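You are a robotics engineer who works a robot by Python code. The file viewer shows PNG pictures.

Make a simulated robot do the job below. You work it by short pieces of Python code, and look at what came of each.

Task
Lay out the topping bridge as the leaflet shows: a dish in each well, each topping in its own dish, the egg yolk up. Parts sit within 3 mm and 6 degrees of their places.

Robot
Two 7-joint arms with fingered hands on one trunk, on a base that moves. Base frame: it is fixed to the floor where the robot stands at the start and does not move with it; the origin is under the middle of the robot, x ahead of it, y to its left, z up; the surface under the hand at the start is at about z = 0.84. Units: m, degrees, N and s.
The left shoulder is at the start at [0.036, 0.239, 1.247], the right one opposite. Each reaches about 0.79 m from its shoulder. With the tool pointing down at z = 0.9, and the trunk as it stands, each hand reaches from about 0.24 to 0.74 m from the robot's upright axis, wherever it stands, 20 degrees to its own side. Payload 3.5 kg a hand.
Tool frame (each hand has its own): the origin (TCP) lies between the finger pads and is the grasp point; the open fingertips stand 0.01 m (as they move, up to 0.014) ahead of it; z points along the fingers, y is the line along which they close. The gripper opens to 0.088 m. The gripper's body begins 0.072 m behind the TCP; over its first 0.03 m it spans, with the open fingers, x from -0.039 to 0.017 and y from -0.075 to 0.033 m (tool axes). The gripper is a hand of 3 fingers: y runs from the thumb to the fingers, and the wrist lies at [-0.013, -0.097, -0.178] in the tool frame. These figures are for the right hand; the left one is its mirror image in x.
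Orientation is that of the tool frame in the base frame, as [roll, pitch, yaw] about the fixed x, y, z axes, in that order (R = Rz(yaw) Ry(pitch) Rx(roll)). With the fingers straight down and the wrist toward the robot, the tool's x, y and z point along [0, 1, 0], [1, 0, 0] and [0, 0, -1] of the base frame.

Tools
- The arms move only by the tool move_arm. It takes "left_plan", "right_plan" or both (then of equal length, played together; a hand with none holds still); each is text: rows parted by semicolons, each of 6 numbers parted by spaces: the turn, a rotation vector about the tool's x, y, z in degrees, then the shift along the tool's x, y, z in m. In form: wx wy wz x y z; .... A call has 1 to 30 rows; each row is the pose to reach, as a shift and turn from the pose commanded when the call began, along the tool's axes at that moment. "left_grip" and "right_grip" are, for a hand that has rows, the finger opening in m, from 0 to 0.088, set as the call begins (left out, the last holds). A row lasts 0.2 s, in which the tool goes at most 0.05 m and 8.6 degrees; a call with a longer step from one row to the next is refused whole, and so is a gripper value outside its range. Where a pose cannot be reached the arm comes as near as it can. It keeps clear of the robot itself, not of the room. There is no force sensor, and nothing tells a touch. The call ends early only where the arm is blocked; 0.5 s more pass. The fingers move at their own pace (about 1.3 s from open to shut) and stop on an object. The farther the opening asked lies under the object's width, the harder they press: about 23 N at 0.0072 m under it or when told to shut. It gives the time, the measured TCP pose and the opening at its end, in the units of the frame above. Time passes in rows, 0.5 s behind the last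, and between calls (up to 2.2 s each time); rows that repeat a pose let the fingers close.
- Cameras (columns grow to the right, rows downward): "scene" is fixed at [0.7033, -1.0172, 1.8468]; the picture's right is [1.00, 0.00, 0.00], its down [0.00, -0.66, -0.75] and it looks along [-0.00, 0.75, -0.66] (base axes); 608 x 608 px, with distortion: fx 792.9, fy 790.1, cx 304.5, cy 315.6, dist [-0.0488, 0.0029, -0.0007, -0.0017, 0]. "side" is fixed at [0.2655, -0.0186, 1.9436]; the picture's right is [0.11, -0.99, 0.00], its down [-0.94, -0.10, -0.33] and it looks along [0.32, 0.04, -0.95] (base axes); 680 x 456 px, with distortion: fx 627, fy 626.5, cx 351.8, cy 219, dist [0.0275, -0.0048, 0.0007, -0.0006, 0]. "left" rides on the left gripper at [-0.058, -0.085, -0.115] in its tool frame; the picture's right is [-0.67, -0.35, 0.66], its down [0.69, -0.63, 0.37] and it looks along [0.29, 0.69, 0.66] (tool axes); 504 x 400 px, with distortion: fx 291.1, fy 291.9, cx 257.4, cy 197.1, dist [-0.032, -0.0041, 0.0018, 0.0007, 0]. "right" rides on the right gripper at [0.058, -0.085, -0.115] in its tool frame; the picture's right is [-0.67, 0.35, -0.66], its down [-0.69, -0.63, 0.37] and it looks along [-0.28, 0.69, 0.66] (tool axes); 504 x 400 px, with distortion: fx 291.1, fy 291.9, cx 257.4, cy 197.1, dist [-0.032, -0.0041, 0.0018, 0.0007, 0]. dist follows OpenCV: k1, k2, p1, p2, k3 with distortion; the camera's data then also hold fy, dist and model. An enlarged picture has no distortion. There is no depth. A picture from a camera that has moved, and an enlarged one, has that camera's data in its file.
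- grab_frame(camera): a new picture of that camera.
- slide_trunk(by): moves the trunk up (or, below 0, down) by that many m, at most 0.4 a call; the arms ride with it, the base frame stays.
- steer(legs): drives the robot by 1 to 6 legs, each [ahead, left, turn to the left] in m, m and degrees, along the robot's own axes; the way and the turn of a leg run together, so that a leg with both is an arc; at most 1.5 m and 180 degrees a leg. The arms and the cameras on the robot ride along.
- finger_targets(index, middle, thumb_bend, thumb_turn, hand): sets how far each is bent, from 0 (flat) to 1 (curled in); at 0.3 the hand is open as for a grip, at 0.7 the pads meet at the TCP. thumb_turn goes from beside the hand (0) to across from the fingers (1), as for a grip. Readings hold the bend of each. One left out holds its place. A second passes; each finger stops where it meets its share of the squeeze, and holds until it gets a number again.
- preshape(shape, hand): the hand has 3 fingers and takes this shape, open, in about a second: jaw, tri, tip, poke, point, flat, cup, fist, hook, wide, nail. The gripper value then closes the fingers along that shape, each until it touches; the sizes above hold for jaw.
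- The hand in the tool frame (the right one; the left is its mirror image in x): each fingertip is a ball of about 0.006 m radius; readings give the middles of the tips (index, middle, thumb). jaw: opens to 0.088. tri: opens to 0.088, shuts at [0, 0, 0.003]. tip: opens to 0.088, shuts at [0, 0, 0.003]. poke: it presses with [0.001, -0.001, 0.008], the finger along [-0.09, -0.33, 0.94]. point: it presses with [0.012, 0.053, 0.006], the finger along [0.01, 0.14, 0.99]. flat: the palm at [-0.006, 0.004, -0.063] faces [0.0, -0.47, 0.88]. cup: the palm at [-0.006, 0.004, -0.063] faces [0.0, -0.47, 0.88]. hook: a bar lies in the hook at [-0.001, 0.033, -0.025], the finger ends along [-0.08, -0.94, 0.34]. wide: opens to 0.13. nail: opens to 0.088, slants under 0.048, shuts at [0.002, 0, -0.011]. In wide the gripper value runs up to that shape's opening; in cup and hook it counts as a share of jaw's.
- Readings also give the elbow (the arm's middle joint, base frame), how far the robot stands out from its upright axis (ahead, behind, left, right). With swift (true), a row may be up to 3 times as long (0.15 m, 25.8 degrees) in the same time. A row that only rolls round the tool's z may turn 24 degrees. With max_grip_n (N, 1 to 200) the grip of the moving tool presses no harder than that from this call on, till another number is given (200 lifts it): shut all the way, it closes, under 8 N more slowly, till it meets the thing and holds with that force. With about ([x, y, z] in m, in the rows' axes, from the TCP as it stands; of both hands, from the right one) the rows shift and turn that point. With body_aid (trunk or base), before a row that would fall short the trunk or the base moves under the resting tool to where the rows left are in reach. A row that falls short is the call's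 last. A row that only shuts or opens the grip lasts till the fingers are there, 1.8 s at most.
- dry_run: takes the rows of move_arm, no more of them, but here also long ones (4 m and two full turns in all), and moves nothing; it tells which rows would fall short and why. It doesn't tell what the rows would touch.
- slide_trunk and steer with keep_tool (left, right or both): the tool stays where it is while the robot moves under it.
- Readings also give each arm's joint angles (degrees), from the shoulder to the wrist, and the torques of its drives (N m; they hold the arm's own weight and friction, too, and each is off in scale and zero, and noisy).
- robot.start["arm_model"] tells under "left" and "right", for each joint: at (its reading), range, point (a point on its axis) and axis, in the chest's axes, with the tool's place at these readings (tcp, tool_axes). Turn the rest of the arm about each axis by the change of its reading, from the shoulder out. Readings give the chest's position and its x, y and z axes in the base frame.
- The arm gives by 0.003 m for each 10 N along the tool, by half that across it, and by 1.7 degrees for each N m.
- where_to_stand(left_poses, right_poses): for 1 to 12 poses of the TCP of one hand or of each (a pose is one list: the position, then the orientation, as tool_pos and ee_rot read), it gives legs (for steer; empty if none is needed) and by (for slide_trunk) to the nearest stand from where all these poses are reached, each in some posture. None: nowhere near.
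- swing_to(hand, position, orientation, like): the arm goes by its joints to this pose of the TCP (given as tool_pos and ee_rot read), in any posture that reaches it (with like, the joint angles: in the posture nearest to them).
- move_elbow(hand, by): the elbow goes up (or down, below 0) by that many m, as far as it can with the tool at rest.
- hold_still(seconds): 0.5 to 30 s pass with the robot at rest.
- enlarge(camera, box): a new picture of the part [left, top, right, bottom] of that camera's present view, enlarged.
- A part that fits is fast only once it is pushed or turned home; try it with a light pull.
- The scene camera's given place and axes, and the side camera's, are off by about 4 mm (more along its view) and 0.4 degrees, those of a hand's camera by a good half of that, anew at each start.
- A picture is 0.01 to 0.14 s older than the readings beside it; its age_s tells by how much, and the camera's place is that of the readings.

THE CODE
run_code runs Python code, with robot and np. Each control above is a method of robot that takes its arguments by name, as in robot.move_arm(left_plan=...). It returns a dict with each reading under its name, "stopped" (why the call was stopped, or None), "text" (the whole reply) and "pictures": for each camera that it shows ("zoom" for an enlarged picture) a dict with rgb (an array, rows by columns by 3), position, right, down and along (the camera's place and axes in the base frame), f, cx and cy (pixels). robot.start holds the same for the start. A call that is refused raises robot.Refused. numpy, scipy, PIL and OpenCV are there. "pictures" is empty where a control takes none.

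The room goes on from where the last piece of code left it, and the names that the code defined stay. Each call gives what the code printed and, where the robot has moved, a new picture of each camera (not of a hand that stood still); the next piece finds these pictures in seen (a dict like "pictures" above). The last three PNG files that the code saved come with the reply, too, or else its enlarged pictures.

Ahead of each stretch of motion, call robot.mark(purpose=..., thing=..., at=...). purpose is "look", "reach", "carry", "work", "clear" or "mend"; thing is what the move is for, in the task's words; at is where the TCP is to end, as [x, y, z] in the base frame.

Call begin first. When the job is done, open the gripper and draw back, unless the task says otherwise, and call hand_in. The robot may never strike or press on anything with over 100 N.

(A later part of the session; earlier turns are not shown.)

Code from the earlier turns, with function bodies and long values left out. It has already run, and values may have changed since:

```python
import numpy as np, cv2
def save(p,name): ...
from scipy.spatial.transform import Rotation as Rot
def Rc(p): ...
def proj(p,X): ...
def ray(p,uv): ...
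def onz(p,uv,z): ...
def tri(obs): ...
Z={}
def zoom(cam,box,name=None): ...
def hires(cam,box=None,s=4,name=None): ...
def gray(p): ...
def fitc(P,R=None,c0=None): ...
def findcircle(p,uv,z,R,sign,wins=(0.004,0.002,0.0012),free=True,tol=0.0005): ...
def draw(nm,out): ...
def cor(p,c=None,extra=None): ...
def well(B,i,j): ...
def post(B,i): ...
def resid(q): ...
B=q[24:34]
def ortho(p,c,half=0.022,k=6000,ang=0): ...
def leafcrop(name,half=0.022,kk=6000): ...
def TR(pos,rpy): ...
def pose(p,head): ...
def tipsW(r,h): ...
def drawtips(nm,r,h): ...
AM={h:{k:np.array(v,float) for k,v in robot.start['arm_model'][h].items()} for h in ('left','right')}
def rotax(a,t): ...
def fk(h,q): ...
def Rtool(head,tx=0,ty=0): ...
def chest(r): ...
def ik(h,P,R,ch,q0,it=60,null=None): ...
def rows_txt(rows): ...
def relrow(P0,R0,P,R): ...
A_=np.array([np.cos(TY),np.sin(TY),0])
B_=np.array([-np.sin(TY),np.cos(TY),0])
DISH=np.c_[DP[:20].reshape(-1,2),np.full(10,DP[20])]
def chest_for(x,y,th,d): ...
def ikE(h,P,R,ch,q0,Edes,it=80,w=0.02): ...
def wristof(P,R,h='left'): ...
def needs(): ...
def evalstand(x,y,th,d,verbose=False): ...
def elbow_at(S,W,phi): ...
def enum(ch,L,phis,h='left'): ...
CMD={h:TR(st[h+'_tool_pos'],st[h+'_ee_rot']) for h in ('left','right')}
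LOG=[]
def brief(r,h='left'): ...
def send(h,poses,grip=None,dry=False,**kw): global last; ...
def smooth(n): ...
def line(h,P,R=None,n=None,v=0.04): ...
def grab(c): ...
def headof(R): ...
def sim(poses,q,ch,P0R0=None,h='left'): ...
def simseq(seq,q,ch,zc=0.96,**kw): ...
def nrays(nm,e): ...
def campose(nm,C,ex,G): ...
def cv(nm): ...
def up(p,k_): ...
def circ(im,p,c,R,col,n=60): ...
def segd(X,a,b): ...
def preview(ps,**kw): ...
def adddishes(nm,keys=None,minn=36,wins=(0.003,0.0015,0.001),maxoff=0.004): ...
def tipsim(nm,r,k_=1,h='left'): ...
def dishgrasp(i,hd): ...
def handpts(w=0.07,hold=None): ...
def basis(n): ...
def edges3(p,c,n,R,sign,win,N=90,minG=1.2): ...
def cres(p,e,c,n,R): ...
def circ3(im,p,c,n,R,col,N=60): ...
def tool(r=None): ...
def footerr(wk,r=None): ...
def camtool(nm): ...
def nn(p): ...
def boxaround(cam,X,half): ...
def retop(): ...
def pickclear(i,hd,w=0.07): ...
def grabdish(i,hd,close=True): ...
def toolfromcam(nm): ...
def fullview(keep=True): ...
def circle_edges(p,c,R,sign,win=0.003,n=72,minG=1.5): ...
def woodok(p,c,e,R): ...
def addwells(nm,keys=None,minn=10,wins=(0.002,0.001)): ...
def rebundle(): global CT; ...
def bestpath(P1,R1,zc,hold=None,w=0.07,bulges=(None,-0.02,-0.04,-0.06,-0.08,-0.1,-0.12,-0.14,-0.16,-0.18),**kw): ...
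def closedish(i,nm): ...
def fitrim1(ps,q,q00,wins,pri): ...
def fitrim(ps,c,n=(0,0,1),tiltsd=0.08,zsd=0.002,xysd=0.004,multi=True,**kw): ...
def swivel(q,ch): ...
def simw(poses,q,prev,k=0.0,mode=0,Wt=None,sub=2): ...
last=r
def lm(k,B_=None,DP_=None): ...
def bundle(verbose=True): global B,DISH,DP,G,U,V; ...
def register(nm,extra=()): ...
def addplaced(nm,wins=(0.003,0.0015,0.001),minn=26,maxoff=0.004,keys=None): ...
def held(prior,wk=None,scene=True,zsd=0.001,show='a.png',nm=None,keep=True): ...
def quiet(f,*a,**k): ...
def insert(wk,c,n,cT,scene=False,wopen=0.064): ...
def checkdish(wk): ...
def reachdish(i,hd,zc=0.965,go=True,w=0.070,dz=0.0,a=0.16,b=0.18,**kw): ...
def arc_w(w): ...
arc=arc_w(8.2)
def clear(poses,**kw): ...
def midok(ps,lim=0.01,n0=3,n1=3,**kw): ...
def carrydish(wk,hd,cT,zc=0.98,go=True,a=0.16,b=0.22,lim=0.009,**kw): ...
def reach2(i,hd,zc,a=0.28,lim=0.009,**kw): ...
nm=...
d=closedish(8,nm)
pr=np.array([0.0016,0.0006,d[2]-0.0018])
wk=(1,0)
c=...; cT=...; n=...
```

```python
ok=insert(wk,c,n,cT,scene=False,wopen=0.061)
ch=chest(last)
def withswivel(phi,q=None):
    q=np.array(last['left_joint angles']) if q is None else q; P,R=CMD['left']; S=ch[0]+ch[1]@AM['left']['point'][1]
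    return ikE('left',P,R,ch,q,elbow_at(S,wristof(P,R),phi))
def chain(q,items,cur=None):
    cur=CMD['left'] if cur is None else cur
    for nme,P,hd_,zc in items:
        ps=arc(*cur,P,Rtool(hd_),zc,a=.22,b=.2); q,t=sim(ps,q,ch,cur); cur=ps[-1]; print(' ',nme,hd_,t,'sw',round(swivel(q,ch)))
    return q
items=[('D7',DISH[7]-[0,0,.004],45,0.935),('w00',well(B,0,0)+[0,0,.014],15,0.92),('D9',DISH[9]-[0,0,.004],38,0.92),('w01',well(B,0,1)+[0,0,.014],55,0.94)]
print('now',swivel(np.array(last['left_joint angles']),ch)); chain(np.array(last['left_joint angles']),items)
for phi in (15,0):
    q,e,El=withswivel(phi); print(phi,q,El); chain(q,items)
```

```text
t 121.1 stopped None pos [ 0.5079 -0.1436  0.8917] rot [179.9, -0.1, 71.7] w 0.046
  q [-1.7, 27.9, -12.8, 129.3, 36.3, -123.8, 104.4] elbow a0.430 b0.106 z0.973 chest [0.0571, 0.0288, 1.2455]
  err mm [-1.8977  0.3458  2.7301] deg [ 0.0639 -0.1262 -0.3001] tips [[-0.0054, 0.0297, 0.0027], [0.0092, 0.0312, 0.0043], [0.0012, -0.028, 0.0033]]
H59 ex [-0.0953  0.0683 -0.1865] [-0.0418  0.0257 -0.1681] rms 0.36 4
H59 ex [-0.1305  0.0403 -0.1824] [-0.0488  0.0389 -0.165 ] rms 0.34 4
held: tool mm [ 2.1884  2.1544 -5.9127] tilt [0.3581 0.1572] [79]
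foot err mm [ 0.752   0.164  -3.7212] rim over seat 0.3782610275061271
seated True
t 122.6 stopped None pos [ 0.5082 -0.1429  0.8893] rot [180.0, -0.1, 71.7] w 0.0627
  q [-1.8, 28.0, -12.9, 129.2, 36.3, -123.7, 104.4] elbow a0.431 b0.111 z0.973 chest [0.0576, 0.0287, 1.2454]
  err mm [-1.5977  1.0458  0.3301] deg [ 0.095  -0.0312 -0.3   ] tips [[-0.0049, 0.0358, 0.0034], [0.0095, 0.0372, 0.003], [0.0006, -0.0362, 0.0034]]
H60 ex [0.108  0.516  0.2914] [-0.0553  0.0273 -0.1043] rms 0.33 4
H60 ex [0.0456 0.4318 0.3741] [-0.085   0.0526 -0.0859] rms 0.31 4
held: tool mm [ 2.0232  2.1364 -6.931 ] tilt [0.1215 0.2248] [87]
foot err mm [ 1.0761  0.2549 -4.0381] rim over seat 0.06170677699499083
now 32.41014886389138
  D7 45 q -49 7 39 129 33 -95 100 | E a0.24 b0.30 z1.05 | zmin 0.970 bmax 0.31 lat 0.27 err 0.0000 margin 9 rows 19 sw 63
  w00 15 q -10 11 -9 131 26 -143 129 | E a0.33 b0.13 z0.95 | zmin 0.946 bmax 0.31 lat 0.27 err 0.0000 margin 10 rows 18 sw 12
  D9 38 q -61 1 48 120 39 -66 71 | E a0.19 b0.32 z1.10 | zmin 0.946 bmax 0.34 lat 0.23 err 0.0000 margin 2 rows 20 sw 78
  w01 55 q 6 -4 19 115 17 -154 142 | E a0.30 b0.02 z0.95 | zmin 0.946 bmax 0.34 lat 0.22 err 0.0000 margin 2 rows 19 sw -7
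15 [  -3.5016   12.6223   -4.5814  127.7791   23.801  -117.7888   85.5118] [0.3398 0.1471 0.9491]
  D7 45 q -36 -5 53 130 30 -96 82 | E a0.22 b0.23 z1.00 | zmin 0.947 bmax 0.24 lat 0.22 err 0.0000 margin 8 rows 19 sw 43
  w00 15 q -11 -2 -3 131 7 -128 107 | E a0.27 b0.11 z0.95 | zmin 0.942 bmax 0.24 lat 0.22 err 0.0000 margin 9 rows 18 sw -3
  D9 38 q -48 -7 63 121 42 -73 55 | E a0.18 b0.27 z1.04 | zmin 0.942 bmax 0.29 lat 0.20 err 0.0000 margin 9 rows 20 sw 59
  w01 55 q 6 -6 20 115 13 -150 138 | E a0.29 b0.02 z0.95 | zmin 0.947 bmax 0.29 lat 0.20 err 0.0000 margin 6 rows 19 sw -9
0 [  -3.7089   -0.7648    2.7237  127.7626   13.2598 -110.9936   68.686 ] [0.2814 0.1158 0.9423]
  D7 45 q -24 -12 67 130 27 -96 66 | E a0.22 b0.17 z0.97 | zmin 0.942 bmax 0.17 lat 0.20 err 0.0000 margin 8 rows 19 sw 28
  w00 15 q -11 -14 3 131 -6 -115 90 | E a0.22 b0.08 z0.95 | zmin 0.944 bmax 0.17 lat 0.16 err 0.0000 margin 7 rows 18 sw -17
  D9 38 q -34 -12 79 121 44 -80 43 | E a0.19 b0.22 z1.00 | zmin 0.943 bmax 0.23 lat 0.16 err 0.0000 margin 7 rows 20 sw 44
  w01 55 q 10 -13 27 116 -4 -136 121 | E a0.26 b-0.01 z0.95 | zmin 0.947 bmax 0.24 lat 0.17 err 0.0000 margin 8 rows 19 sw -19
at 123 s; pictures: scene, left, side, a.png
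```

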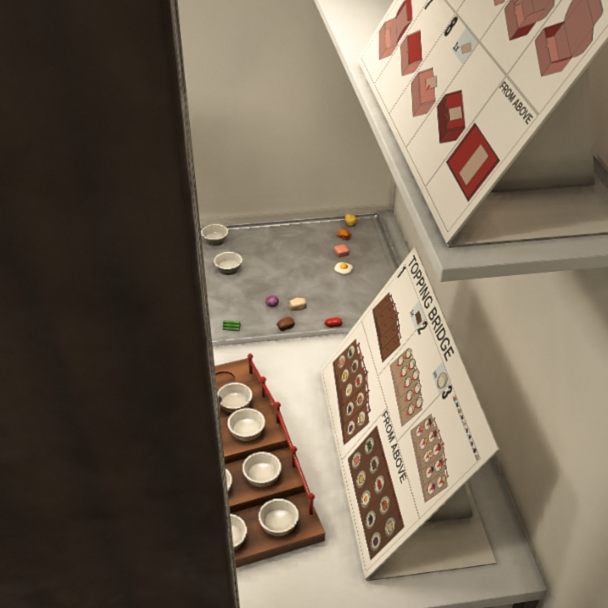

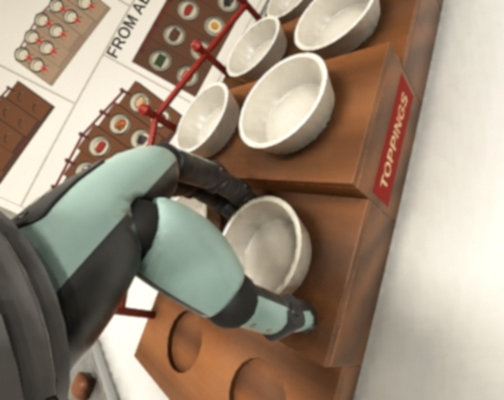

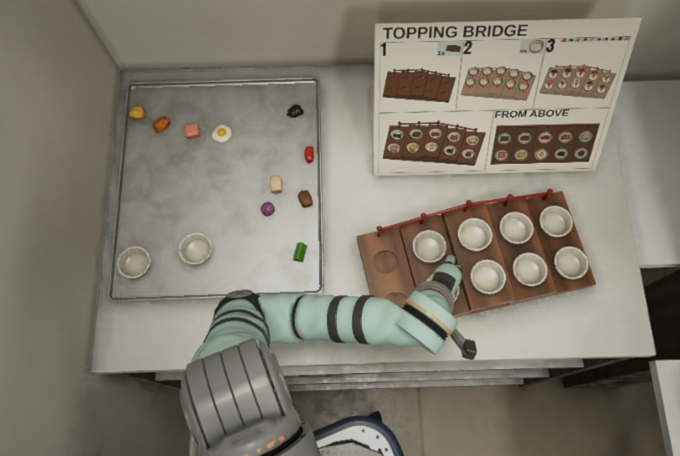

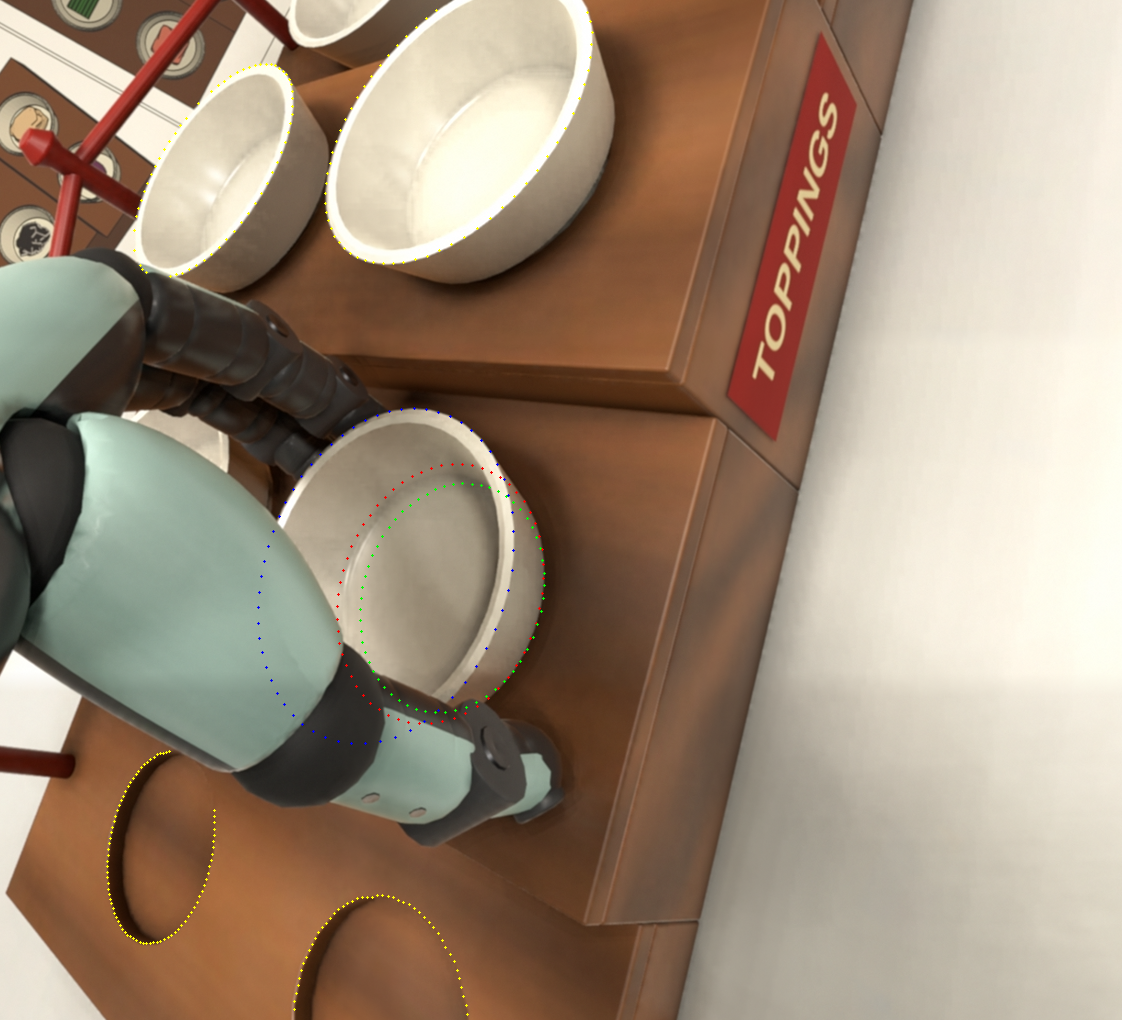

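```python
robot.mark(purpose='reach',thing='dish by the wall (elbow tucked first)',at=(DISH[9]-[0,0,.004]).tolist())
r=robot.move_elbow(hand='left',by=-0.029); last=r; brief(r); print(swivel(np.array(r['left_joint angles']),chest(r)))
P0,R0=CMD['left']
P,R=dishgrasp(9,38); ps=arc(P0+R0@[0,0.001,0],R0,P+[0,0,0.021],R,0.94,a=0.25,b=0.1)
q,t=sim(ps,np.array(last['left_joint angles']),chest(last),CMD['left']); print(t,swivel(q,ch)); print(clear(ps,w=0.063)); print(clear([(P,R)],w=0.068,q=q)); print(send('left',ps,dry=True))
print(np.array([np.r_[p,headof(R)] for p,R in ps]))
```

```text
t 123.5 stopped None pos [ 0.5091 -0.1428  0.8917] rot [-179.8, 0.0, 71.9] w 0.0623
  q [-4.0, 11.7, -3.8, 129.0, 23.8, -118.2, 84.2] elbow a0.352 b0.095 z0.950 chest [0.056, 0.0267, 1.2453]
  err mm [-0.6977  1.1458  2.7301] deg [ 0.062   0.1902 -0.1   ] tips [[-0.0049, 0.0358, 0.0034], [0.0095, 0.0372, 0.003], [0.0006, -0.0362, 0.0034]]
13.800793412847787
q -46 -7 68 123 46 -79 54 | E a0.18 b0.26 z1.04 | zmin 0.946 bmax 0.28 lat 0.20 err 0.0000 margin 11 rows 21 55.65718706300238
[('W10', 0.0021, 0.0), ('bridge', 0.0029, 0.0), ('W11', 0.0037, 0.0), ('D9', 0.0101, 20.0), ('post', 0.0138, 4.3), ('W20', 0.0159, 0.0), ('wallL', 0.0205, 20.0), ('rail', 0.0208, 4.3), ('W21', 0.0283, 0.0)]
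[('D9', 0.0053, 0.0), ('table', 0.0105, 0.0), ('wallL', 0.0195, 0.0)]
every row is in reach
left fingertips at the last pose, as now bent (base frame): [[0.538, 0.415, 0.881], [0.53, 0.427, 0.882], [0.477, 0.374, 0.882]]
[[  0.5107  -0.1443   0.8955 -18.    ]
 [  0.5107  -0.1443   0.9097 -18.    ]
 [  0.52    -0.1379   0.9303 -16.9383]
 [  0.5491  -0.1143   0.9375 -13.4282]
 [  0.5755  -0.0868   0.9398  -9.9025]
 [  0.5983  -0.0562   0.94    -6.413 ]
 [  0.6173  -0.023    0.94    -2.962 ]
 [  0.6321   0.0122   0.94     0.4549]
 [  0.6427   0.0489   0.94     3.842 ]
 [  0.6488   0.0866   0.94     7.2031]
 [  0.6506   0.1247   0.94    10.5418]
 [  0.6479   0.1629   0.9394  13.8611]
 [  0.6409   0.2004   0.9377  17.1618]
 [  0.6297   0.2368   0.935   20.4447]
 [  0.6145   0.2716   0.9313  23.7107]
 [  0.5955   0.3044   0.9265  26.9601]
 [  0.573    0.3348   0.9206  30.1917]
 [  0.5475   0.3622   0.9132  33.3992]
 [  0.5196   0.3863   0.903   36.5514]
 [  0.506    0.3963   0.8911  38.    ]
 [  0.506    0.3963   0.8845  38.    ]]
at 123 s; pictures: scene, side
```

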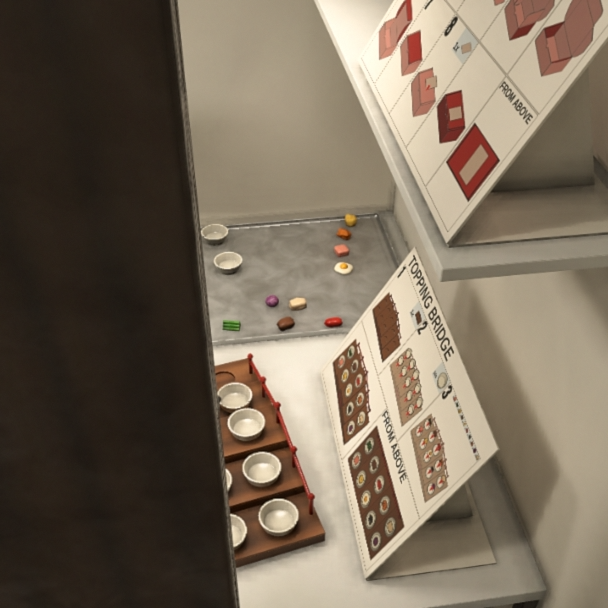

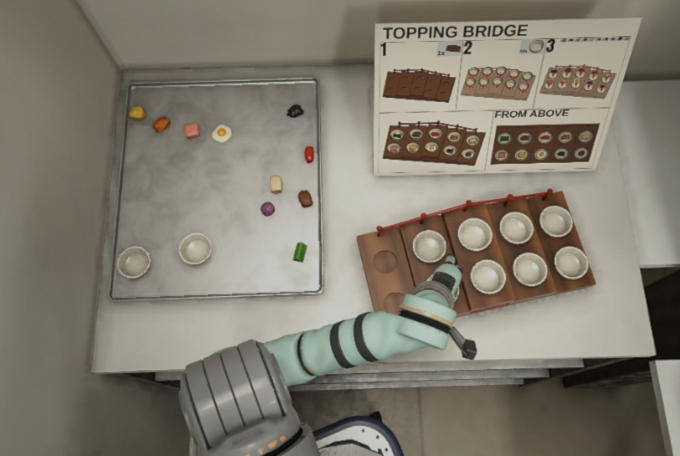

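```python
P,R=dishgrasp(9,38); P=P-[0,0,0.001]; ps=arc(P0+R0@[0,0.001,0],R0,P+[0,0,0.022],R,0.945,a=0.25,b=0.12)
robot.mark(purpose='reach',thing='dish',at=P.tolist()); r=send('left',ps)
if not r['stopped']:
    send('left',line('left',P,R,n=3),grip=0.068)
    nm=fullview(); checkdish((1,0)); checkdish((1,1)); P,R=toolfromcam(nm); print('dish in tool',R.T@(DISH[9]-P)*1000); save(Z[nm],'a.png')
```

```text
t 128.1 stopped None pos [0.5064 0.3972 0.8859] rot [179.9, -0.2, 127.6] w 0.0623
  q [-57.9, -2.5, 56.8, 123.7, 45.1, -72.8, 64.7] elbow a0.183 b0.303 z1.082 chest [0.0565, 0.0298, 1.2445]
  err mm [0.3886 0.9254 1.3781] deg [ 0.2193  0.0436 -0.4002] tips [[-0.0049, 0.0358, 0.0034], [0.0095, 0.0372, 0.003], [0.0006, -0.0362, 0.0034]]
t 129.6 stopped None pos [0.5054 0.3964 0.8632] rot [179.9, -0.2, 127.6] w 0.0691
  q [-58.7, -1.3, 52.4, 120.7, 40.8, -68.0, 66.3] elbow a0.186 b0.310 z1.082 chest [0.0573, 0.0305, 1.2444]
  err mm [-0.6114  0.1254  0.6781] deg [ 0.2193  0.0436 -0.4002] tips [[-0.0048, 0.0393, 0.0043], [0.009, 0.0389, 0.002], [0.0001, -0.0403, 0.003]]
G61 7 [0.8348 0.6045] 36
G61 9 [0.9721 0.4053] 42
G61 ex [ 0.1445  0.6885 -0.886 ] [-0.0284  0.0124 -0.0022] rms 0.27 2
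dish (1, 0) side: off mm [1.3004 0.3611] R 0.02896 72
dish (1, 1) side: off mm [0.8083 0.9217] R 0.02897 72
dish in tool [ 1.2624  0.2895 -4.1764]
at 130 s; pictures: scene, left, side, a.png
```

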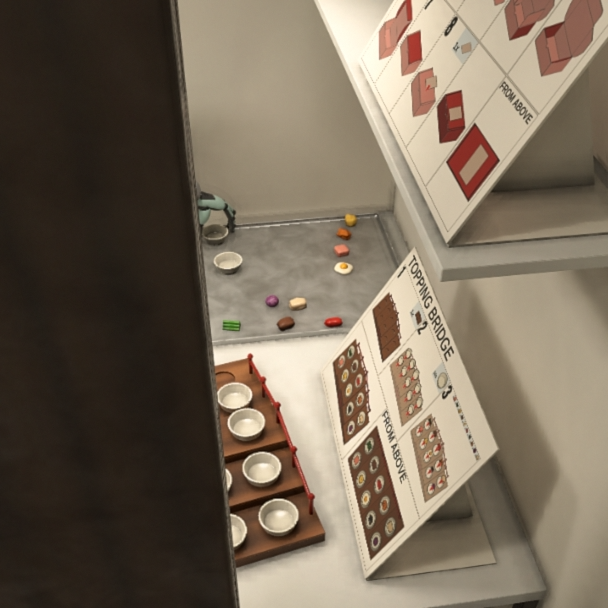

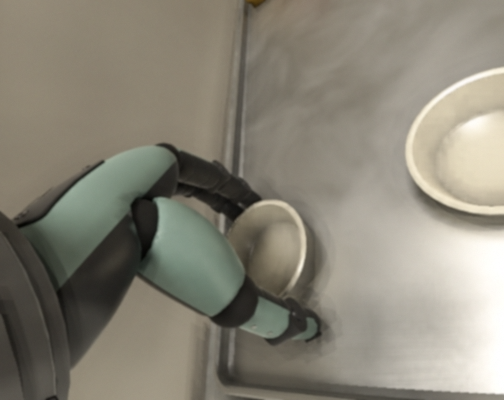

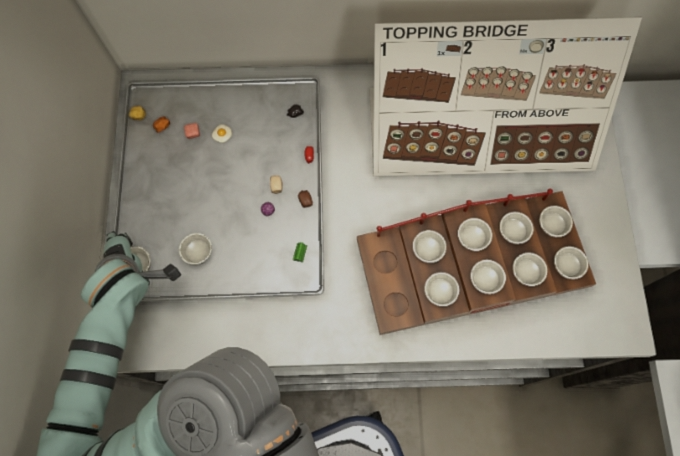

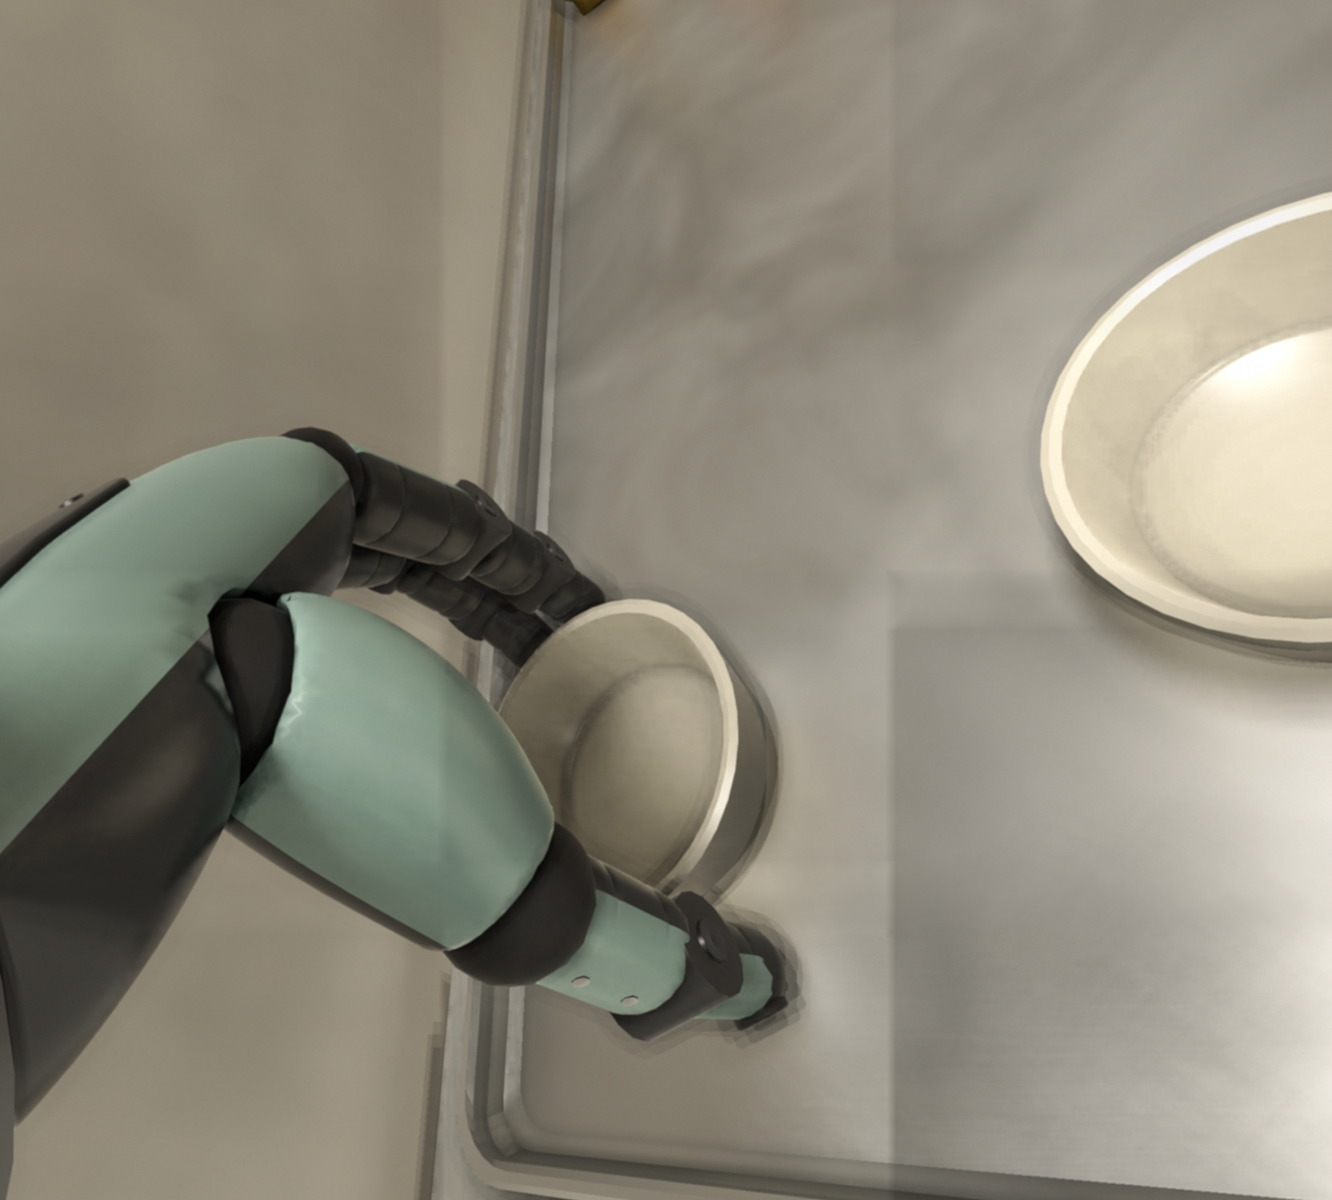

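```python
print(last['stands out'], last['left_joint torques'])
d=closedish(9,nm)
robot.mark(purpose='carry',thing='dish (elbow away from the wall first)',at=(well(B,0,0)+[0,0,.014]).tolist())
r=robot.move_elbow(hand='left',by=-0.1); last=r; brief(r); print(swivel(np.array(r['left_joint angles']),chest(r)))
pr=np.array([0.0018,0.001,d[2]-0.0018]); wk=(0,0)
carrydish(wk,18,pr,zc=0.935,go=False)
```

```text
[0.452, 0.319, 0.631, 0.558] [-9.25, 4.65, 3.85, 3.75, -0.09, -0.03, 0.16]
dish in tool mm [ 1.2624  0.2895 -4.1764]
t 131.1 stopped None pos [0.5055 0.3964 0.8632] rot [179.9, -0.2, 127.6] w 0.0511
  q [-58.7, -1.3, 52.4, 120.7, 40.8, -68.0, 66.3] elbow a0.186 b0.310 z1.082 chest [0.0573, 0.0305, 1.2444]
  err mm [-0.5114  0.1254  0.6781] deg [ 0.2193  0.0436 -0.4002] tips [[-0.0055, 0.0284, 0.0036], [0.0091, 0.0302, 0.003], [-0.0005, -0.035, 0.0033]]
t 132.1 stopped None pos [0.5052 0.3968 0.8634] rot [-179.8, 0.2, 128.0] w 0.0447
  q [-46.2, -8.6, 66.3, 120.9, 43.8, -75.0, 53.4] elbow a0.177 b0.260 z1.034 chest [0.0562, 0.0295, 1.2466]
  err mm [-0.8114  0.5254  0.8781] deg [-0.2807  0.0345 -0.0003] tips [[-0.005, 0.027, 0.003], [0.0083, 0.0271, 0.0038], [0.0007, -0.0324, 0.0019]]
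56.59812836335753
q -9 -2 -2 130 9 -133 111 | E a0.27 b0.10 z0.95 | zmin 0.944 bmax 0.28 lat 0.20 err 0.0000 margin 8 rows 21 swivel -3
path [('bridge', 0.0005, 20.0), ('post', 0.0103, 14.3), ('rail', 0.0198, 14.3), ('W10', 0.0201, 18.0), ('wallL', 0.0231, 1.0)]
mid [('post', 0.0103, 11.3), ('rail', 0.0198, 11.3), ('W10', 0.0252, 14.0), ('bridge', 0.0283, 14.0)]
seated+open [('bridge', 0.003, 0.0), ('table', 0.02, 0.0)]
every row is in reach
at 132 s; pictures: scene, left, side
```

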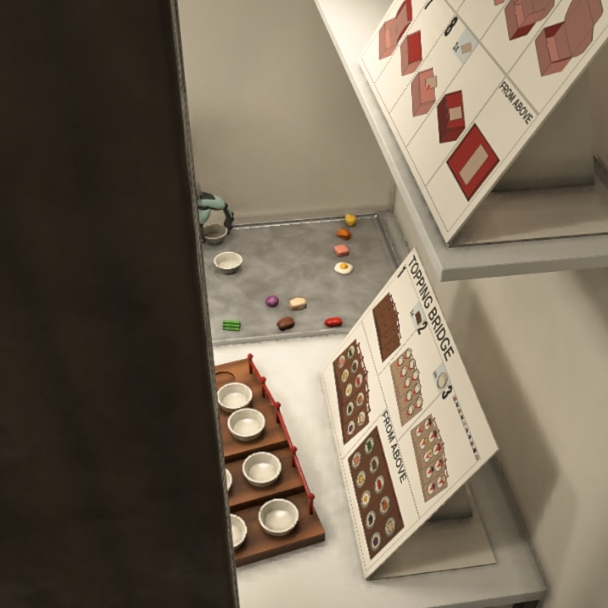

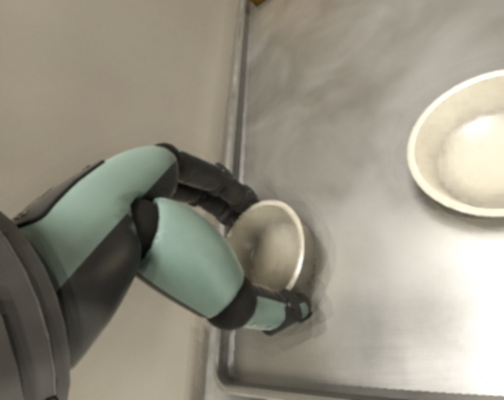

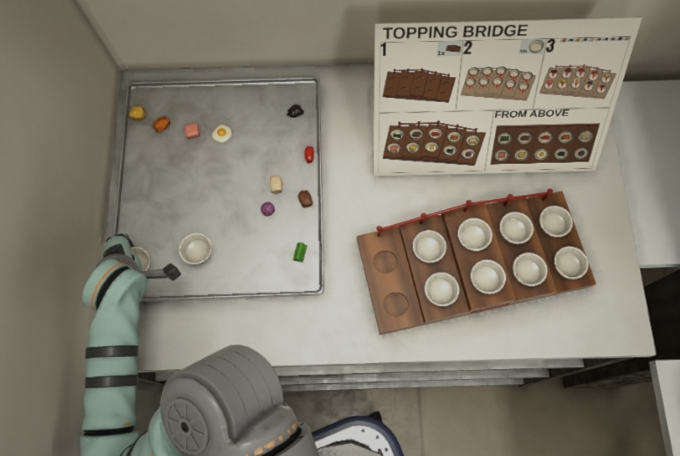

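```python
pr=np.array([0.0016,-0.0015,d[2]-0.0018])
if carrydish(wk,18,pr,zc=0.943,b=0.2): c,n,cT=quiet(held,pr,wk,scene=False,zsd=0.0007)
```

```text
q -9 0 -3 130 13 -136 115 | E a0.29 b0.10 z0.95 | zmin 0.944 bmax 0.28 lat 0.20 err 0.0000 margin 8 rows 21 swivel 0
path [('bridge', 0.0005, 20.0), ('post', 0.0173, 14.3), ('W10', 0.0203, 18.0), ('wallL', 0.0231, 1.0), ('rail', 0.0269, 14.3)]
mid [('post', 0.0173, 11.3), ('W10', 0.0266, 14.0), ('rail', 0.0269, 11.3)]
seated+open [('bridge', 0.003, 0.0), ('table', 0.02, 0.0)]
every row is in reach
t 137.2 stopped None pos [ 0.4883 -0.069   0.8819] rot [-179.8, 0.0, 108.0] w 0.0449
  q [-9.5, 5.7, -5.9, 132.2, 23.0, -144.6, 126.0] elbow a0.310 b0.113 z0.945 chest [0.0581, 0.0271, 1.2452]
  err mm [0.0667 0.8087 0.3733] deg [-0.0618  0.1902  0.    ] tips [[-0.005, 0.027, 0.003], [0.009, 0.0265, 0.0031], [0.0001, -0.0309, 0.0034]]
H64 ex [-0.1697 -0.1446 -1.6014] [-0.0087 -0.022  -0.0467] rms 0.37 3
H64 ex [-0.0793 -0.0702 -2.0114] [-0.0107 -0.0073 -0.172 ] rms 0.39 4
held: tool mm [ 0.8434 -0.8347 -5.9324] tilt [0.8061 2.145 ] [83]
foot err mm [ 2.2073 -1.2821  4.812 ] rim over seat 8.893242400305063
at 137 s; pictures: scene, left, side, a.png
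```

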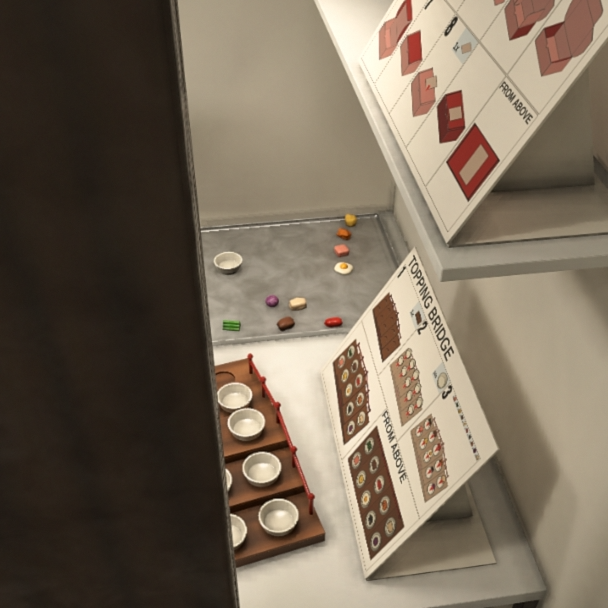

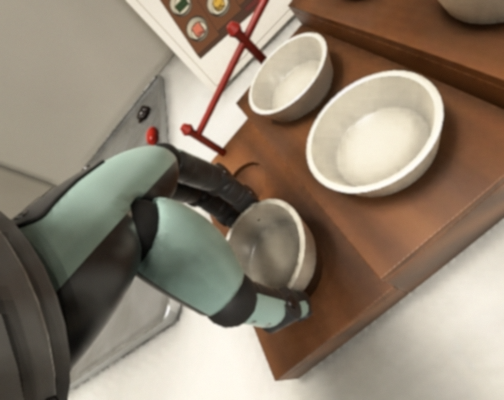

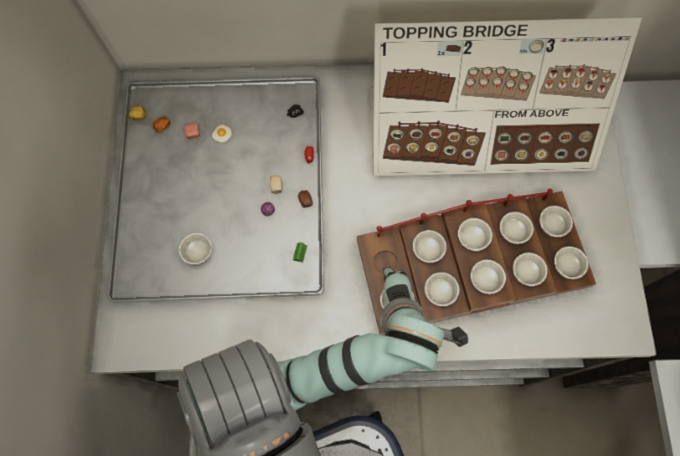

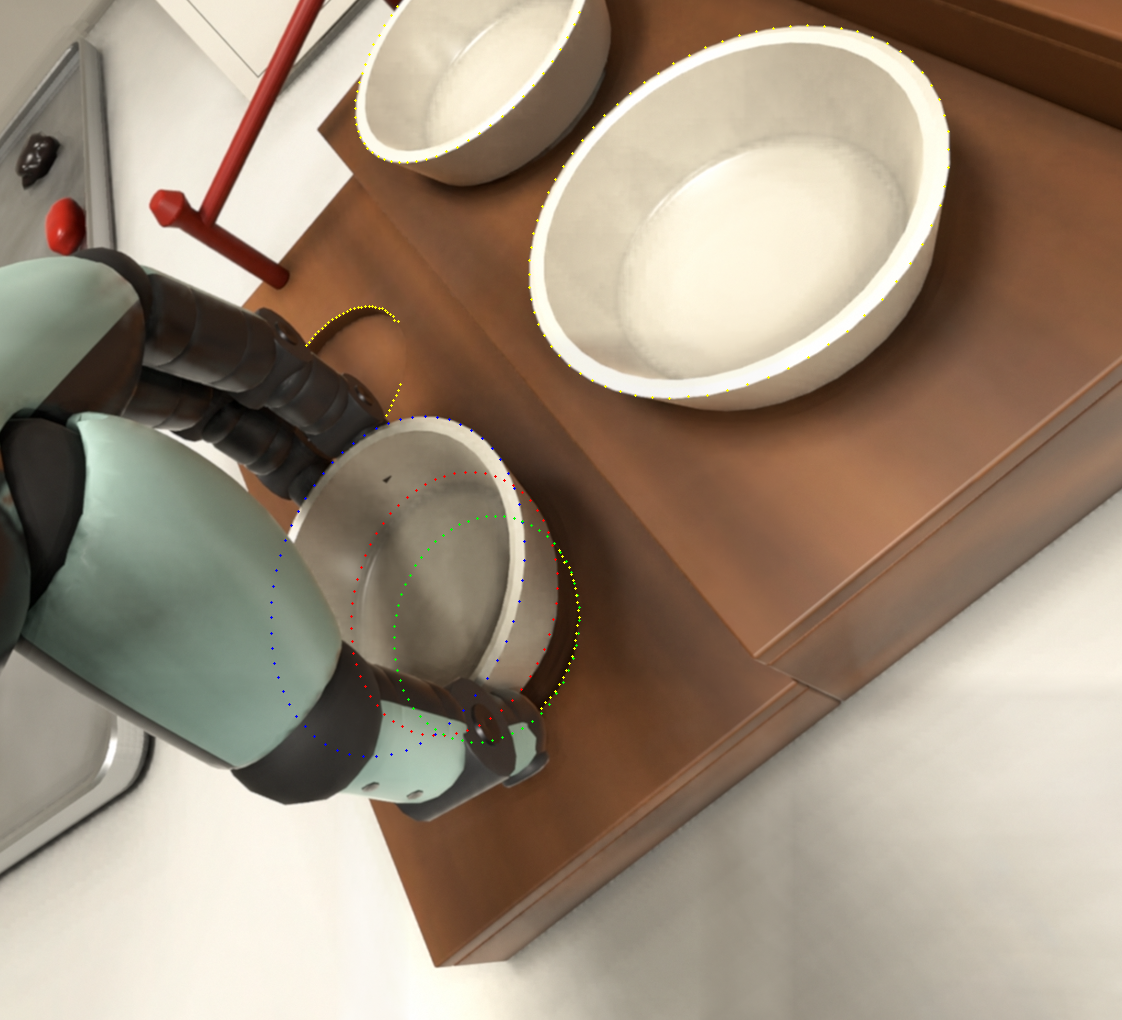

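```python
ok=insert(wk,c,n,cT,scene=False,wopen=0.066)
LL=[l for l in LOG if l[0]=='left']; ch=chest(last)
def nullv(q):
    p,r_,pts,axs=fk('left',q); J=np.vstack([np.cross(axs,p-pts).T,0.2*axs.T]); v=np.linalg.svd(J)[2][-1]
    return v,pts,axs
def simc(poses,q,prev,L0=0.2,k=1.0,sub=2,trace=False):
    q=np.array(q,float); tr=[]
    for P,R in poses:
        for s in range(1,sub+1):
            Pm=prev[0]+(P-prev[0])*s/sub; Rm=prev[1]@Rot.from_rotvec(Rot.from_matrix(prev[1].T@R).as_rotvec()*s/sub).as_matrix()
            q,e=ik('left',Pm,Rm,ch,q,it=8)
            v,pts,axs=nullv(q); dy=np.cross(axs[:3],pts[3]-pts[:3])[:,1]@v[:3]
            if pts[3][1]<L0 and abs(dy)>0.01:
                q=q+np.degrees(v*np.clip(k*(L0-pts[3][1])/dy,-0.08,0.08)); q,e=ik('left',Pm,Rm,ch,q,it=8)
            tr.append((q.copy(),ch[0]+ch[1]@fk('left',q)[2][3],e))
        prev=(P,R)
    return (q,tr) if trace else q
for i in range(1,len(LL)):
    if len(LL[i][1])<10: continue
    q0=np.array(LL[i-1][2]['left_joint angles']); q1=np.array(LL[i][2]['left_joint angles'])
    o=[swivel(simc(LL[i][1],q0,LL[i-1][1][-1],L0,k),ch) for L0,k in ((0,0),(0.21,1),(0.23,0.3),(0.26,0.08))]
    print(i,'start %.1f real %.1f'%(swivel(q0,ch),swivel(q1,ch)),'sim',np.round(o,1),'lat real %.3f'%fk('left',q1)[2][3][1])
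```

```text
t 138.3 stopped None pos [ 0.4859 -0.0681  0.8743] rot [-180.0, 0.0, 108.1] w 0.0449
  q [-10.5, 6.6, -7.1, 131.3, 22.1, -142.5, 126.6] elbow a0.312 b0.120 z0.949 chest [0.058, 0.0271, 1.2452]
  err mm [0.0885 0.6397 2.2665] deg [-0.   0.   0.1] tips [[-0.005, 0.027, 0.003], [0.009, 0.0265, 0.0031], [0.0001, -0.0309, 0.0034]]
H65 ex [-0.1398 -0.1692 -0.8239] [-0.0497  0.0109 -0.0931] rms 0.31 3
H65 ex [-0.1459 -0.1769 -0.9921] [-0.0618  0.0206 -0.106 ] rms 0.32 3
held: tool mm [ 0.5175 -1.5324 -6.4885] tilt [1.2725 1.9202] [81]
foot err mm [-0.8066 -0.2023 -2.533 ] rim over seat 1.5480209456849303
seated True
t 139.5 stopped None pos [ 0.4859 -0.0677  0.8739] rot [-179.9, 0.0, 107.9] w 0.0674
  q [-10.6, 6.6, -7.1, 131.3, 22.1, -142.4, 126.6] elbow a0.316 b0.120 z0.948 chest [0.0579, 0.0271, 1.2452]
  err mm [0.0885 1.0397 1.8665] deg [-0.0308  0.0951 -0.1   ] tips [[-0.0053, 0.0399, 0.0046], [0.0093, 0.0392, 0.0032], [0.0, -0.0403, 0.0032]]
H66 ex [ 0.1415 -0.1344 -0.7863] [-0.066   0.0119 -0.0662] rms 0.25 3
H66 ex [ 0.1448 -0.1126 -0.7937] [-0.0613  0.0271 -0.0923] rms 0.3 3
held: tool mm [ 0.5877 -1.3812 -5.8789] tilt [0.1125 0.2006] [90]
foot err mm [-0.1105  0.8208 -3.8538] rim over seat 0.2460396275230925
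3 start 28.3 real 20.9 sim [22. 22. 22. 22.] lat real 0.321
7 start 21.9 real 29.0 sim [29.1 29.1 29.1 29.1] lat real 0.378
9 start 28.9 real 24.6 sim [23.6 23.6 23.6 23.6] lat real 0.307
12 start 25.0 real 34.6 sim [35.8 35.8 35.8 35.8] lat real 0.466
14 start 34.7 real 21.9 sim [21.1 21.1 21.1 21.1] lat real 0.318
17 start 22.6 real 36.1 sim [36.5 36.5 36.5 36.5] lat real 0.476
19 start 36.1 real 22.1 sim [22. 22. 22. 22.] lat real 0.335
22 start 23.0 real 52.9 sim [47.7 47.7 47.7 47.7] lat real 0.309
24 start 52.9 real 17.2 sim [42.6 42.6 42.6 42.6] lat real 0.371
27 start 16.8 real 30.8 sim [31. 31. 31. 31.] lat real 0.376
29 start 30.8 real 16.7 sim [15.8 15.8 15.8 15.8] lat real 0.340
32 start 17.0 real 31.4 sim [31.9 31.9 31.9 31.9] lat real 0.301
34 start 31.3 real -12.5 sim [-24.7 -12.8 -11.6 -11.6] lat real 0.214
37 start -10.4 real 50.2 sim [45.5 45.6 46.1 47.4] lat real 0.306
40 start 51.3 real 31.4 sim [30.4 30.4 30.4 30.4] lat real 0.374
43 start 32.4 real 69.6 sim [72.4 72.4 78.2 78.6] lat real 0.212
46 start 72.8 real 6.1 sim [13.2 13.2 13.5 13.5] lat real 0.267
at 140 s; pictures: scene, left, side, a.png
```

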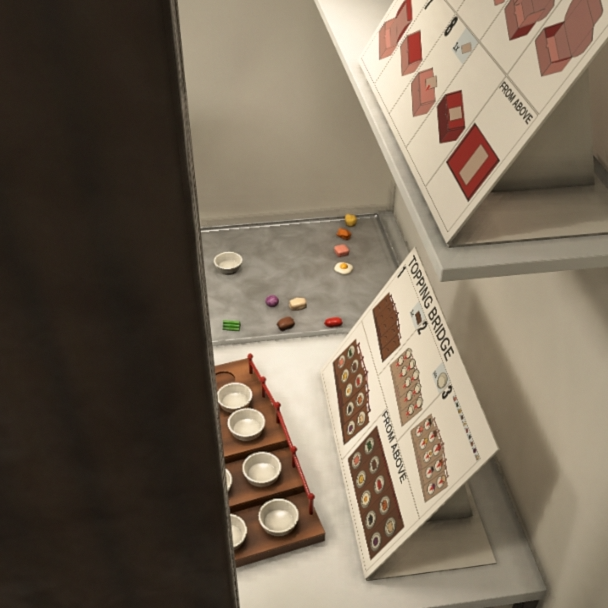

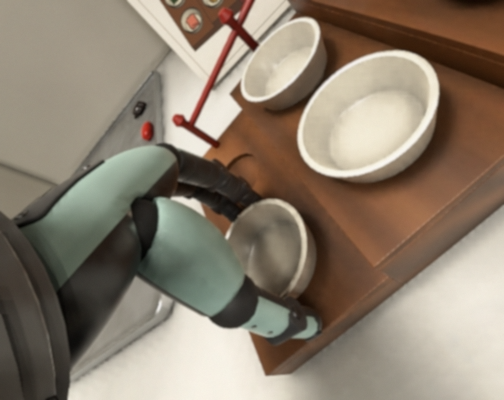

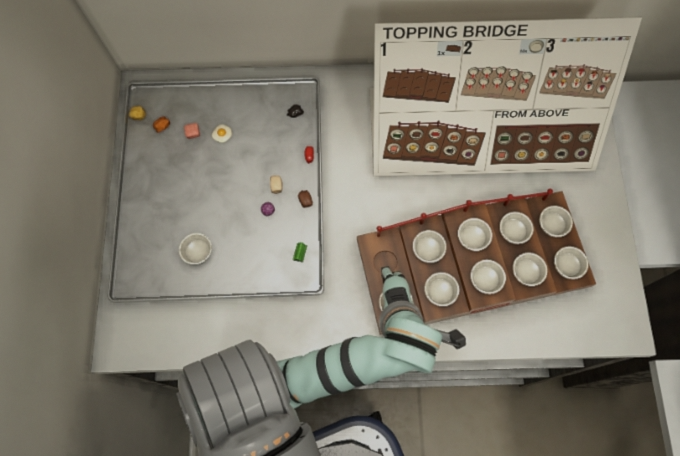

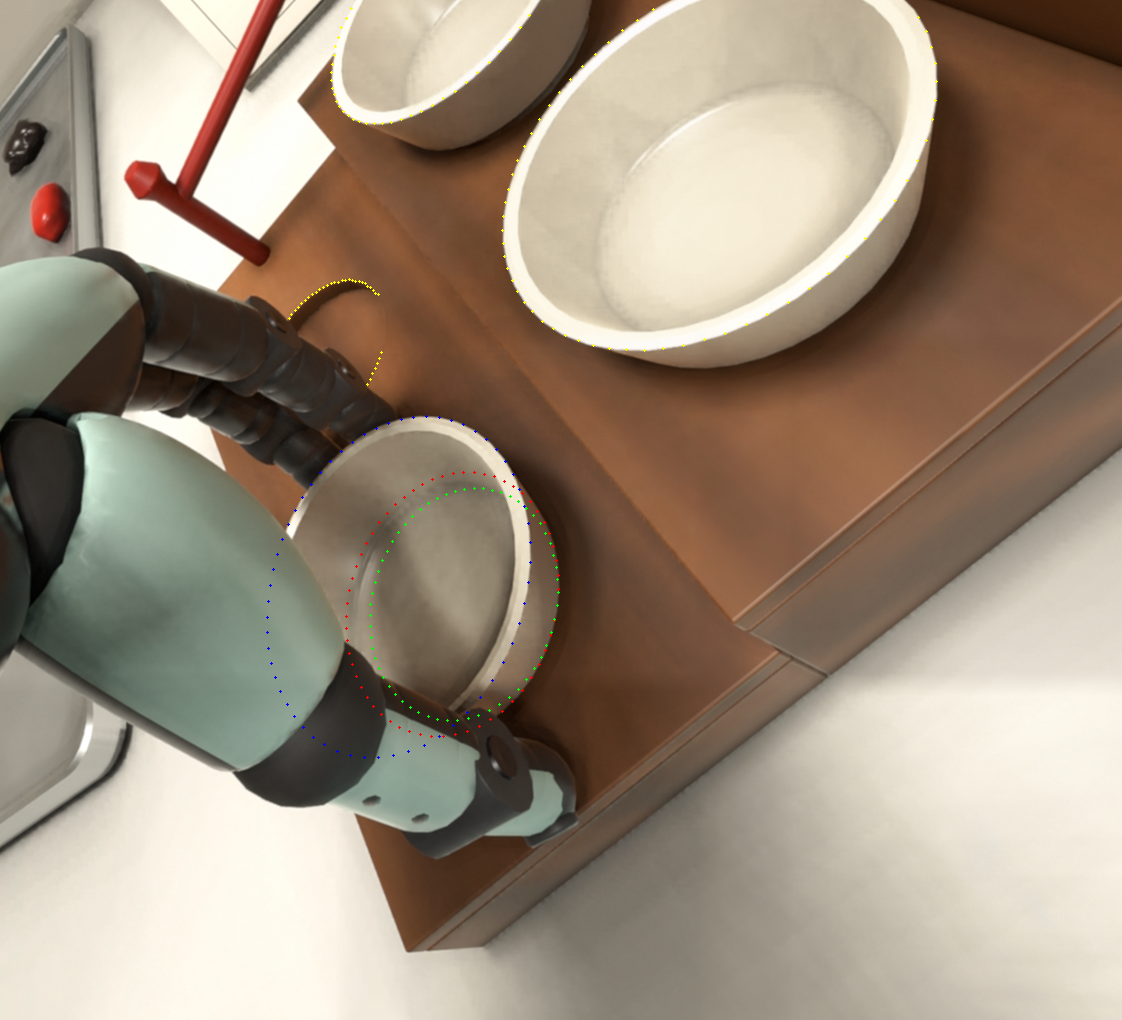

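```python
def sim(poses,q,ch_,P0R0=None,h='left'):
    global ch
    ch=ch_; q,tr=simc(poses,q,P0R0 or poses[0],0.216,0.5,trace=True); lo,hi=AM['left']['range'].T
    Q=np.array([t[0] for t in tr]); El=np.array([t[1] for t in tr])
    return q,'q %s | E a%.2f b%.2f z%.2f | zmin %.3f bmax %.3f err %.4f margin %.0f(j%d) rows %d'%(' '.join('%d'%v for v in q),El[-1]@A_,El[-1]@B_,El[-1][2],El[:,2].min(),(El@B_).max(),max(t[2] for t in tr),np.minimum(Q-lo,hi-Q).min(),1+np.minimum(Q-lo,hi-Q).min(0).argmin(),len(poses))
for hd_ in (30,50,70):
    chain(np.array(last['left_joint angles']),[('D7',DISH[7]-[0,0,.004],hd_,0.925),('w01',well(B,0,1)+[0,0,.014],55,0.94)])
```

```text
D7 30 q -53 5 41 128 33 -79 79 | E a0.22 b0.31 z1.07 | zmin 0.943 bmax 0.320 err 0.0000 margin 9(j4) rows 18 sw 67
  w01 55 q 6 -4 19 116 18 -154 142 | E a0.30 b0.02 z0.95 | zmin 0.946 bmax 0.322 err 0.0028 margin 2(j6) rows 17 sw -6
  D7 50 q -45 3 43 129 33 -100 101 | E a0.24 b0.28 z1.03 | zmin 0.943 bmax 0.283 err 0.0000 margin 9(j4) rows 18 sw 55
  w01 55 q 6 -4 19 116 18 -154 143 | E a0.30 b0.02 z0.95 | zmin 0.946 bmax 0.285 err 0.0015 margin 2(j6) rows 17 sw -6
  D7 70 q -32 0 50 127 34 -122 118 | E a0.26 b0.23 z0.99 | zmin 0.943 bmax 0.229 err 0.0000 margin 10(j4) rows 18 sw 39
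  w01 55 q 6 -4 19 116 18 -154 143 | E a0.30 b0.02 z0.95 | zmin 0.945 bmax 0.228 err 0.0007 margin 2(j6) rows 17 sw -6
at 140 s; pictures: none, as the robot has not moved
```

```python
ps=reachdish(7,65,zc=0.932,w=0.068,go=False,a=0.2,b=0.18)
if midok(ps,w=0.068,n0=2,lim=0.009):
    robot.mark(purpose='reach',thing='dish',at=ps[-1][0].tolist()); send('left',ps,grip=0.068)
    nm=fullview(); checkdish((0,0)); P,R=toolfromcam(nm); print('dish in tool',R.T@(DISH[7]-P)*1000); save(Z[nm],'a.png')
```

```text
q -35 1 49 127 33 -117 113 | E a0.25 b0.24 z1.00 | zmin 0.942 bmax 0.240 err 0.0000 margin 9(j4) rows 18 swivel 42
ends [('W00', 0.0039, 0.0), ('bridge', 0.0087, 0.0), ('table', 0.0095, 17.0), ('post', 0.0145, 3.7), ('rail', 0.0228, 3.7)]
mid [('post', 0.0156, 0.0), ('rail', 0.0247, 0.0)]
every row is in reach
t 143.6 stopped None pos [0.5421 0.2965 0.8627] rot [-179.9, 0.0, 154.9] w 0.0691
  q [-37.5, 3.1, 47.4, 128.2, 35.6, -117.6, 116.7] elbow a0.253 b0.252 z1.007 chest [0.0577, 0.0298, 1.2437]
  err mm [-0.954   2.6836  0.1781] deg [-0.0906  0.0423 -0.1   ] tips [[-0.0048, 0.0401, 0.0046], [0.0089, 0.0402, 0.0031], [-0.0001, -0.0411, 0.0027]]
G67 7 [-0.309  -0.4462] 40
G67 ex [-0.1534 -0.3405 -0.0457] [ 0.0148 -0.0066 -0.0013] rms 0.14 1
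dish (0, 0) side: off mm [0.0006 1.0798] R 0.02896 72
dish in tool [ 0.4205 -0.2942 -4.966 ]
at 144 s; pictures: scene, left, side, a.png
```

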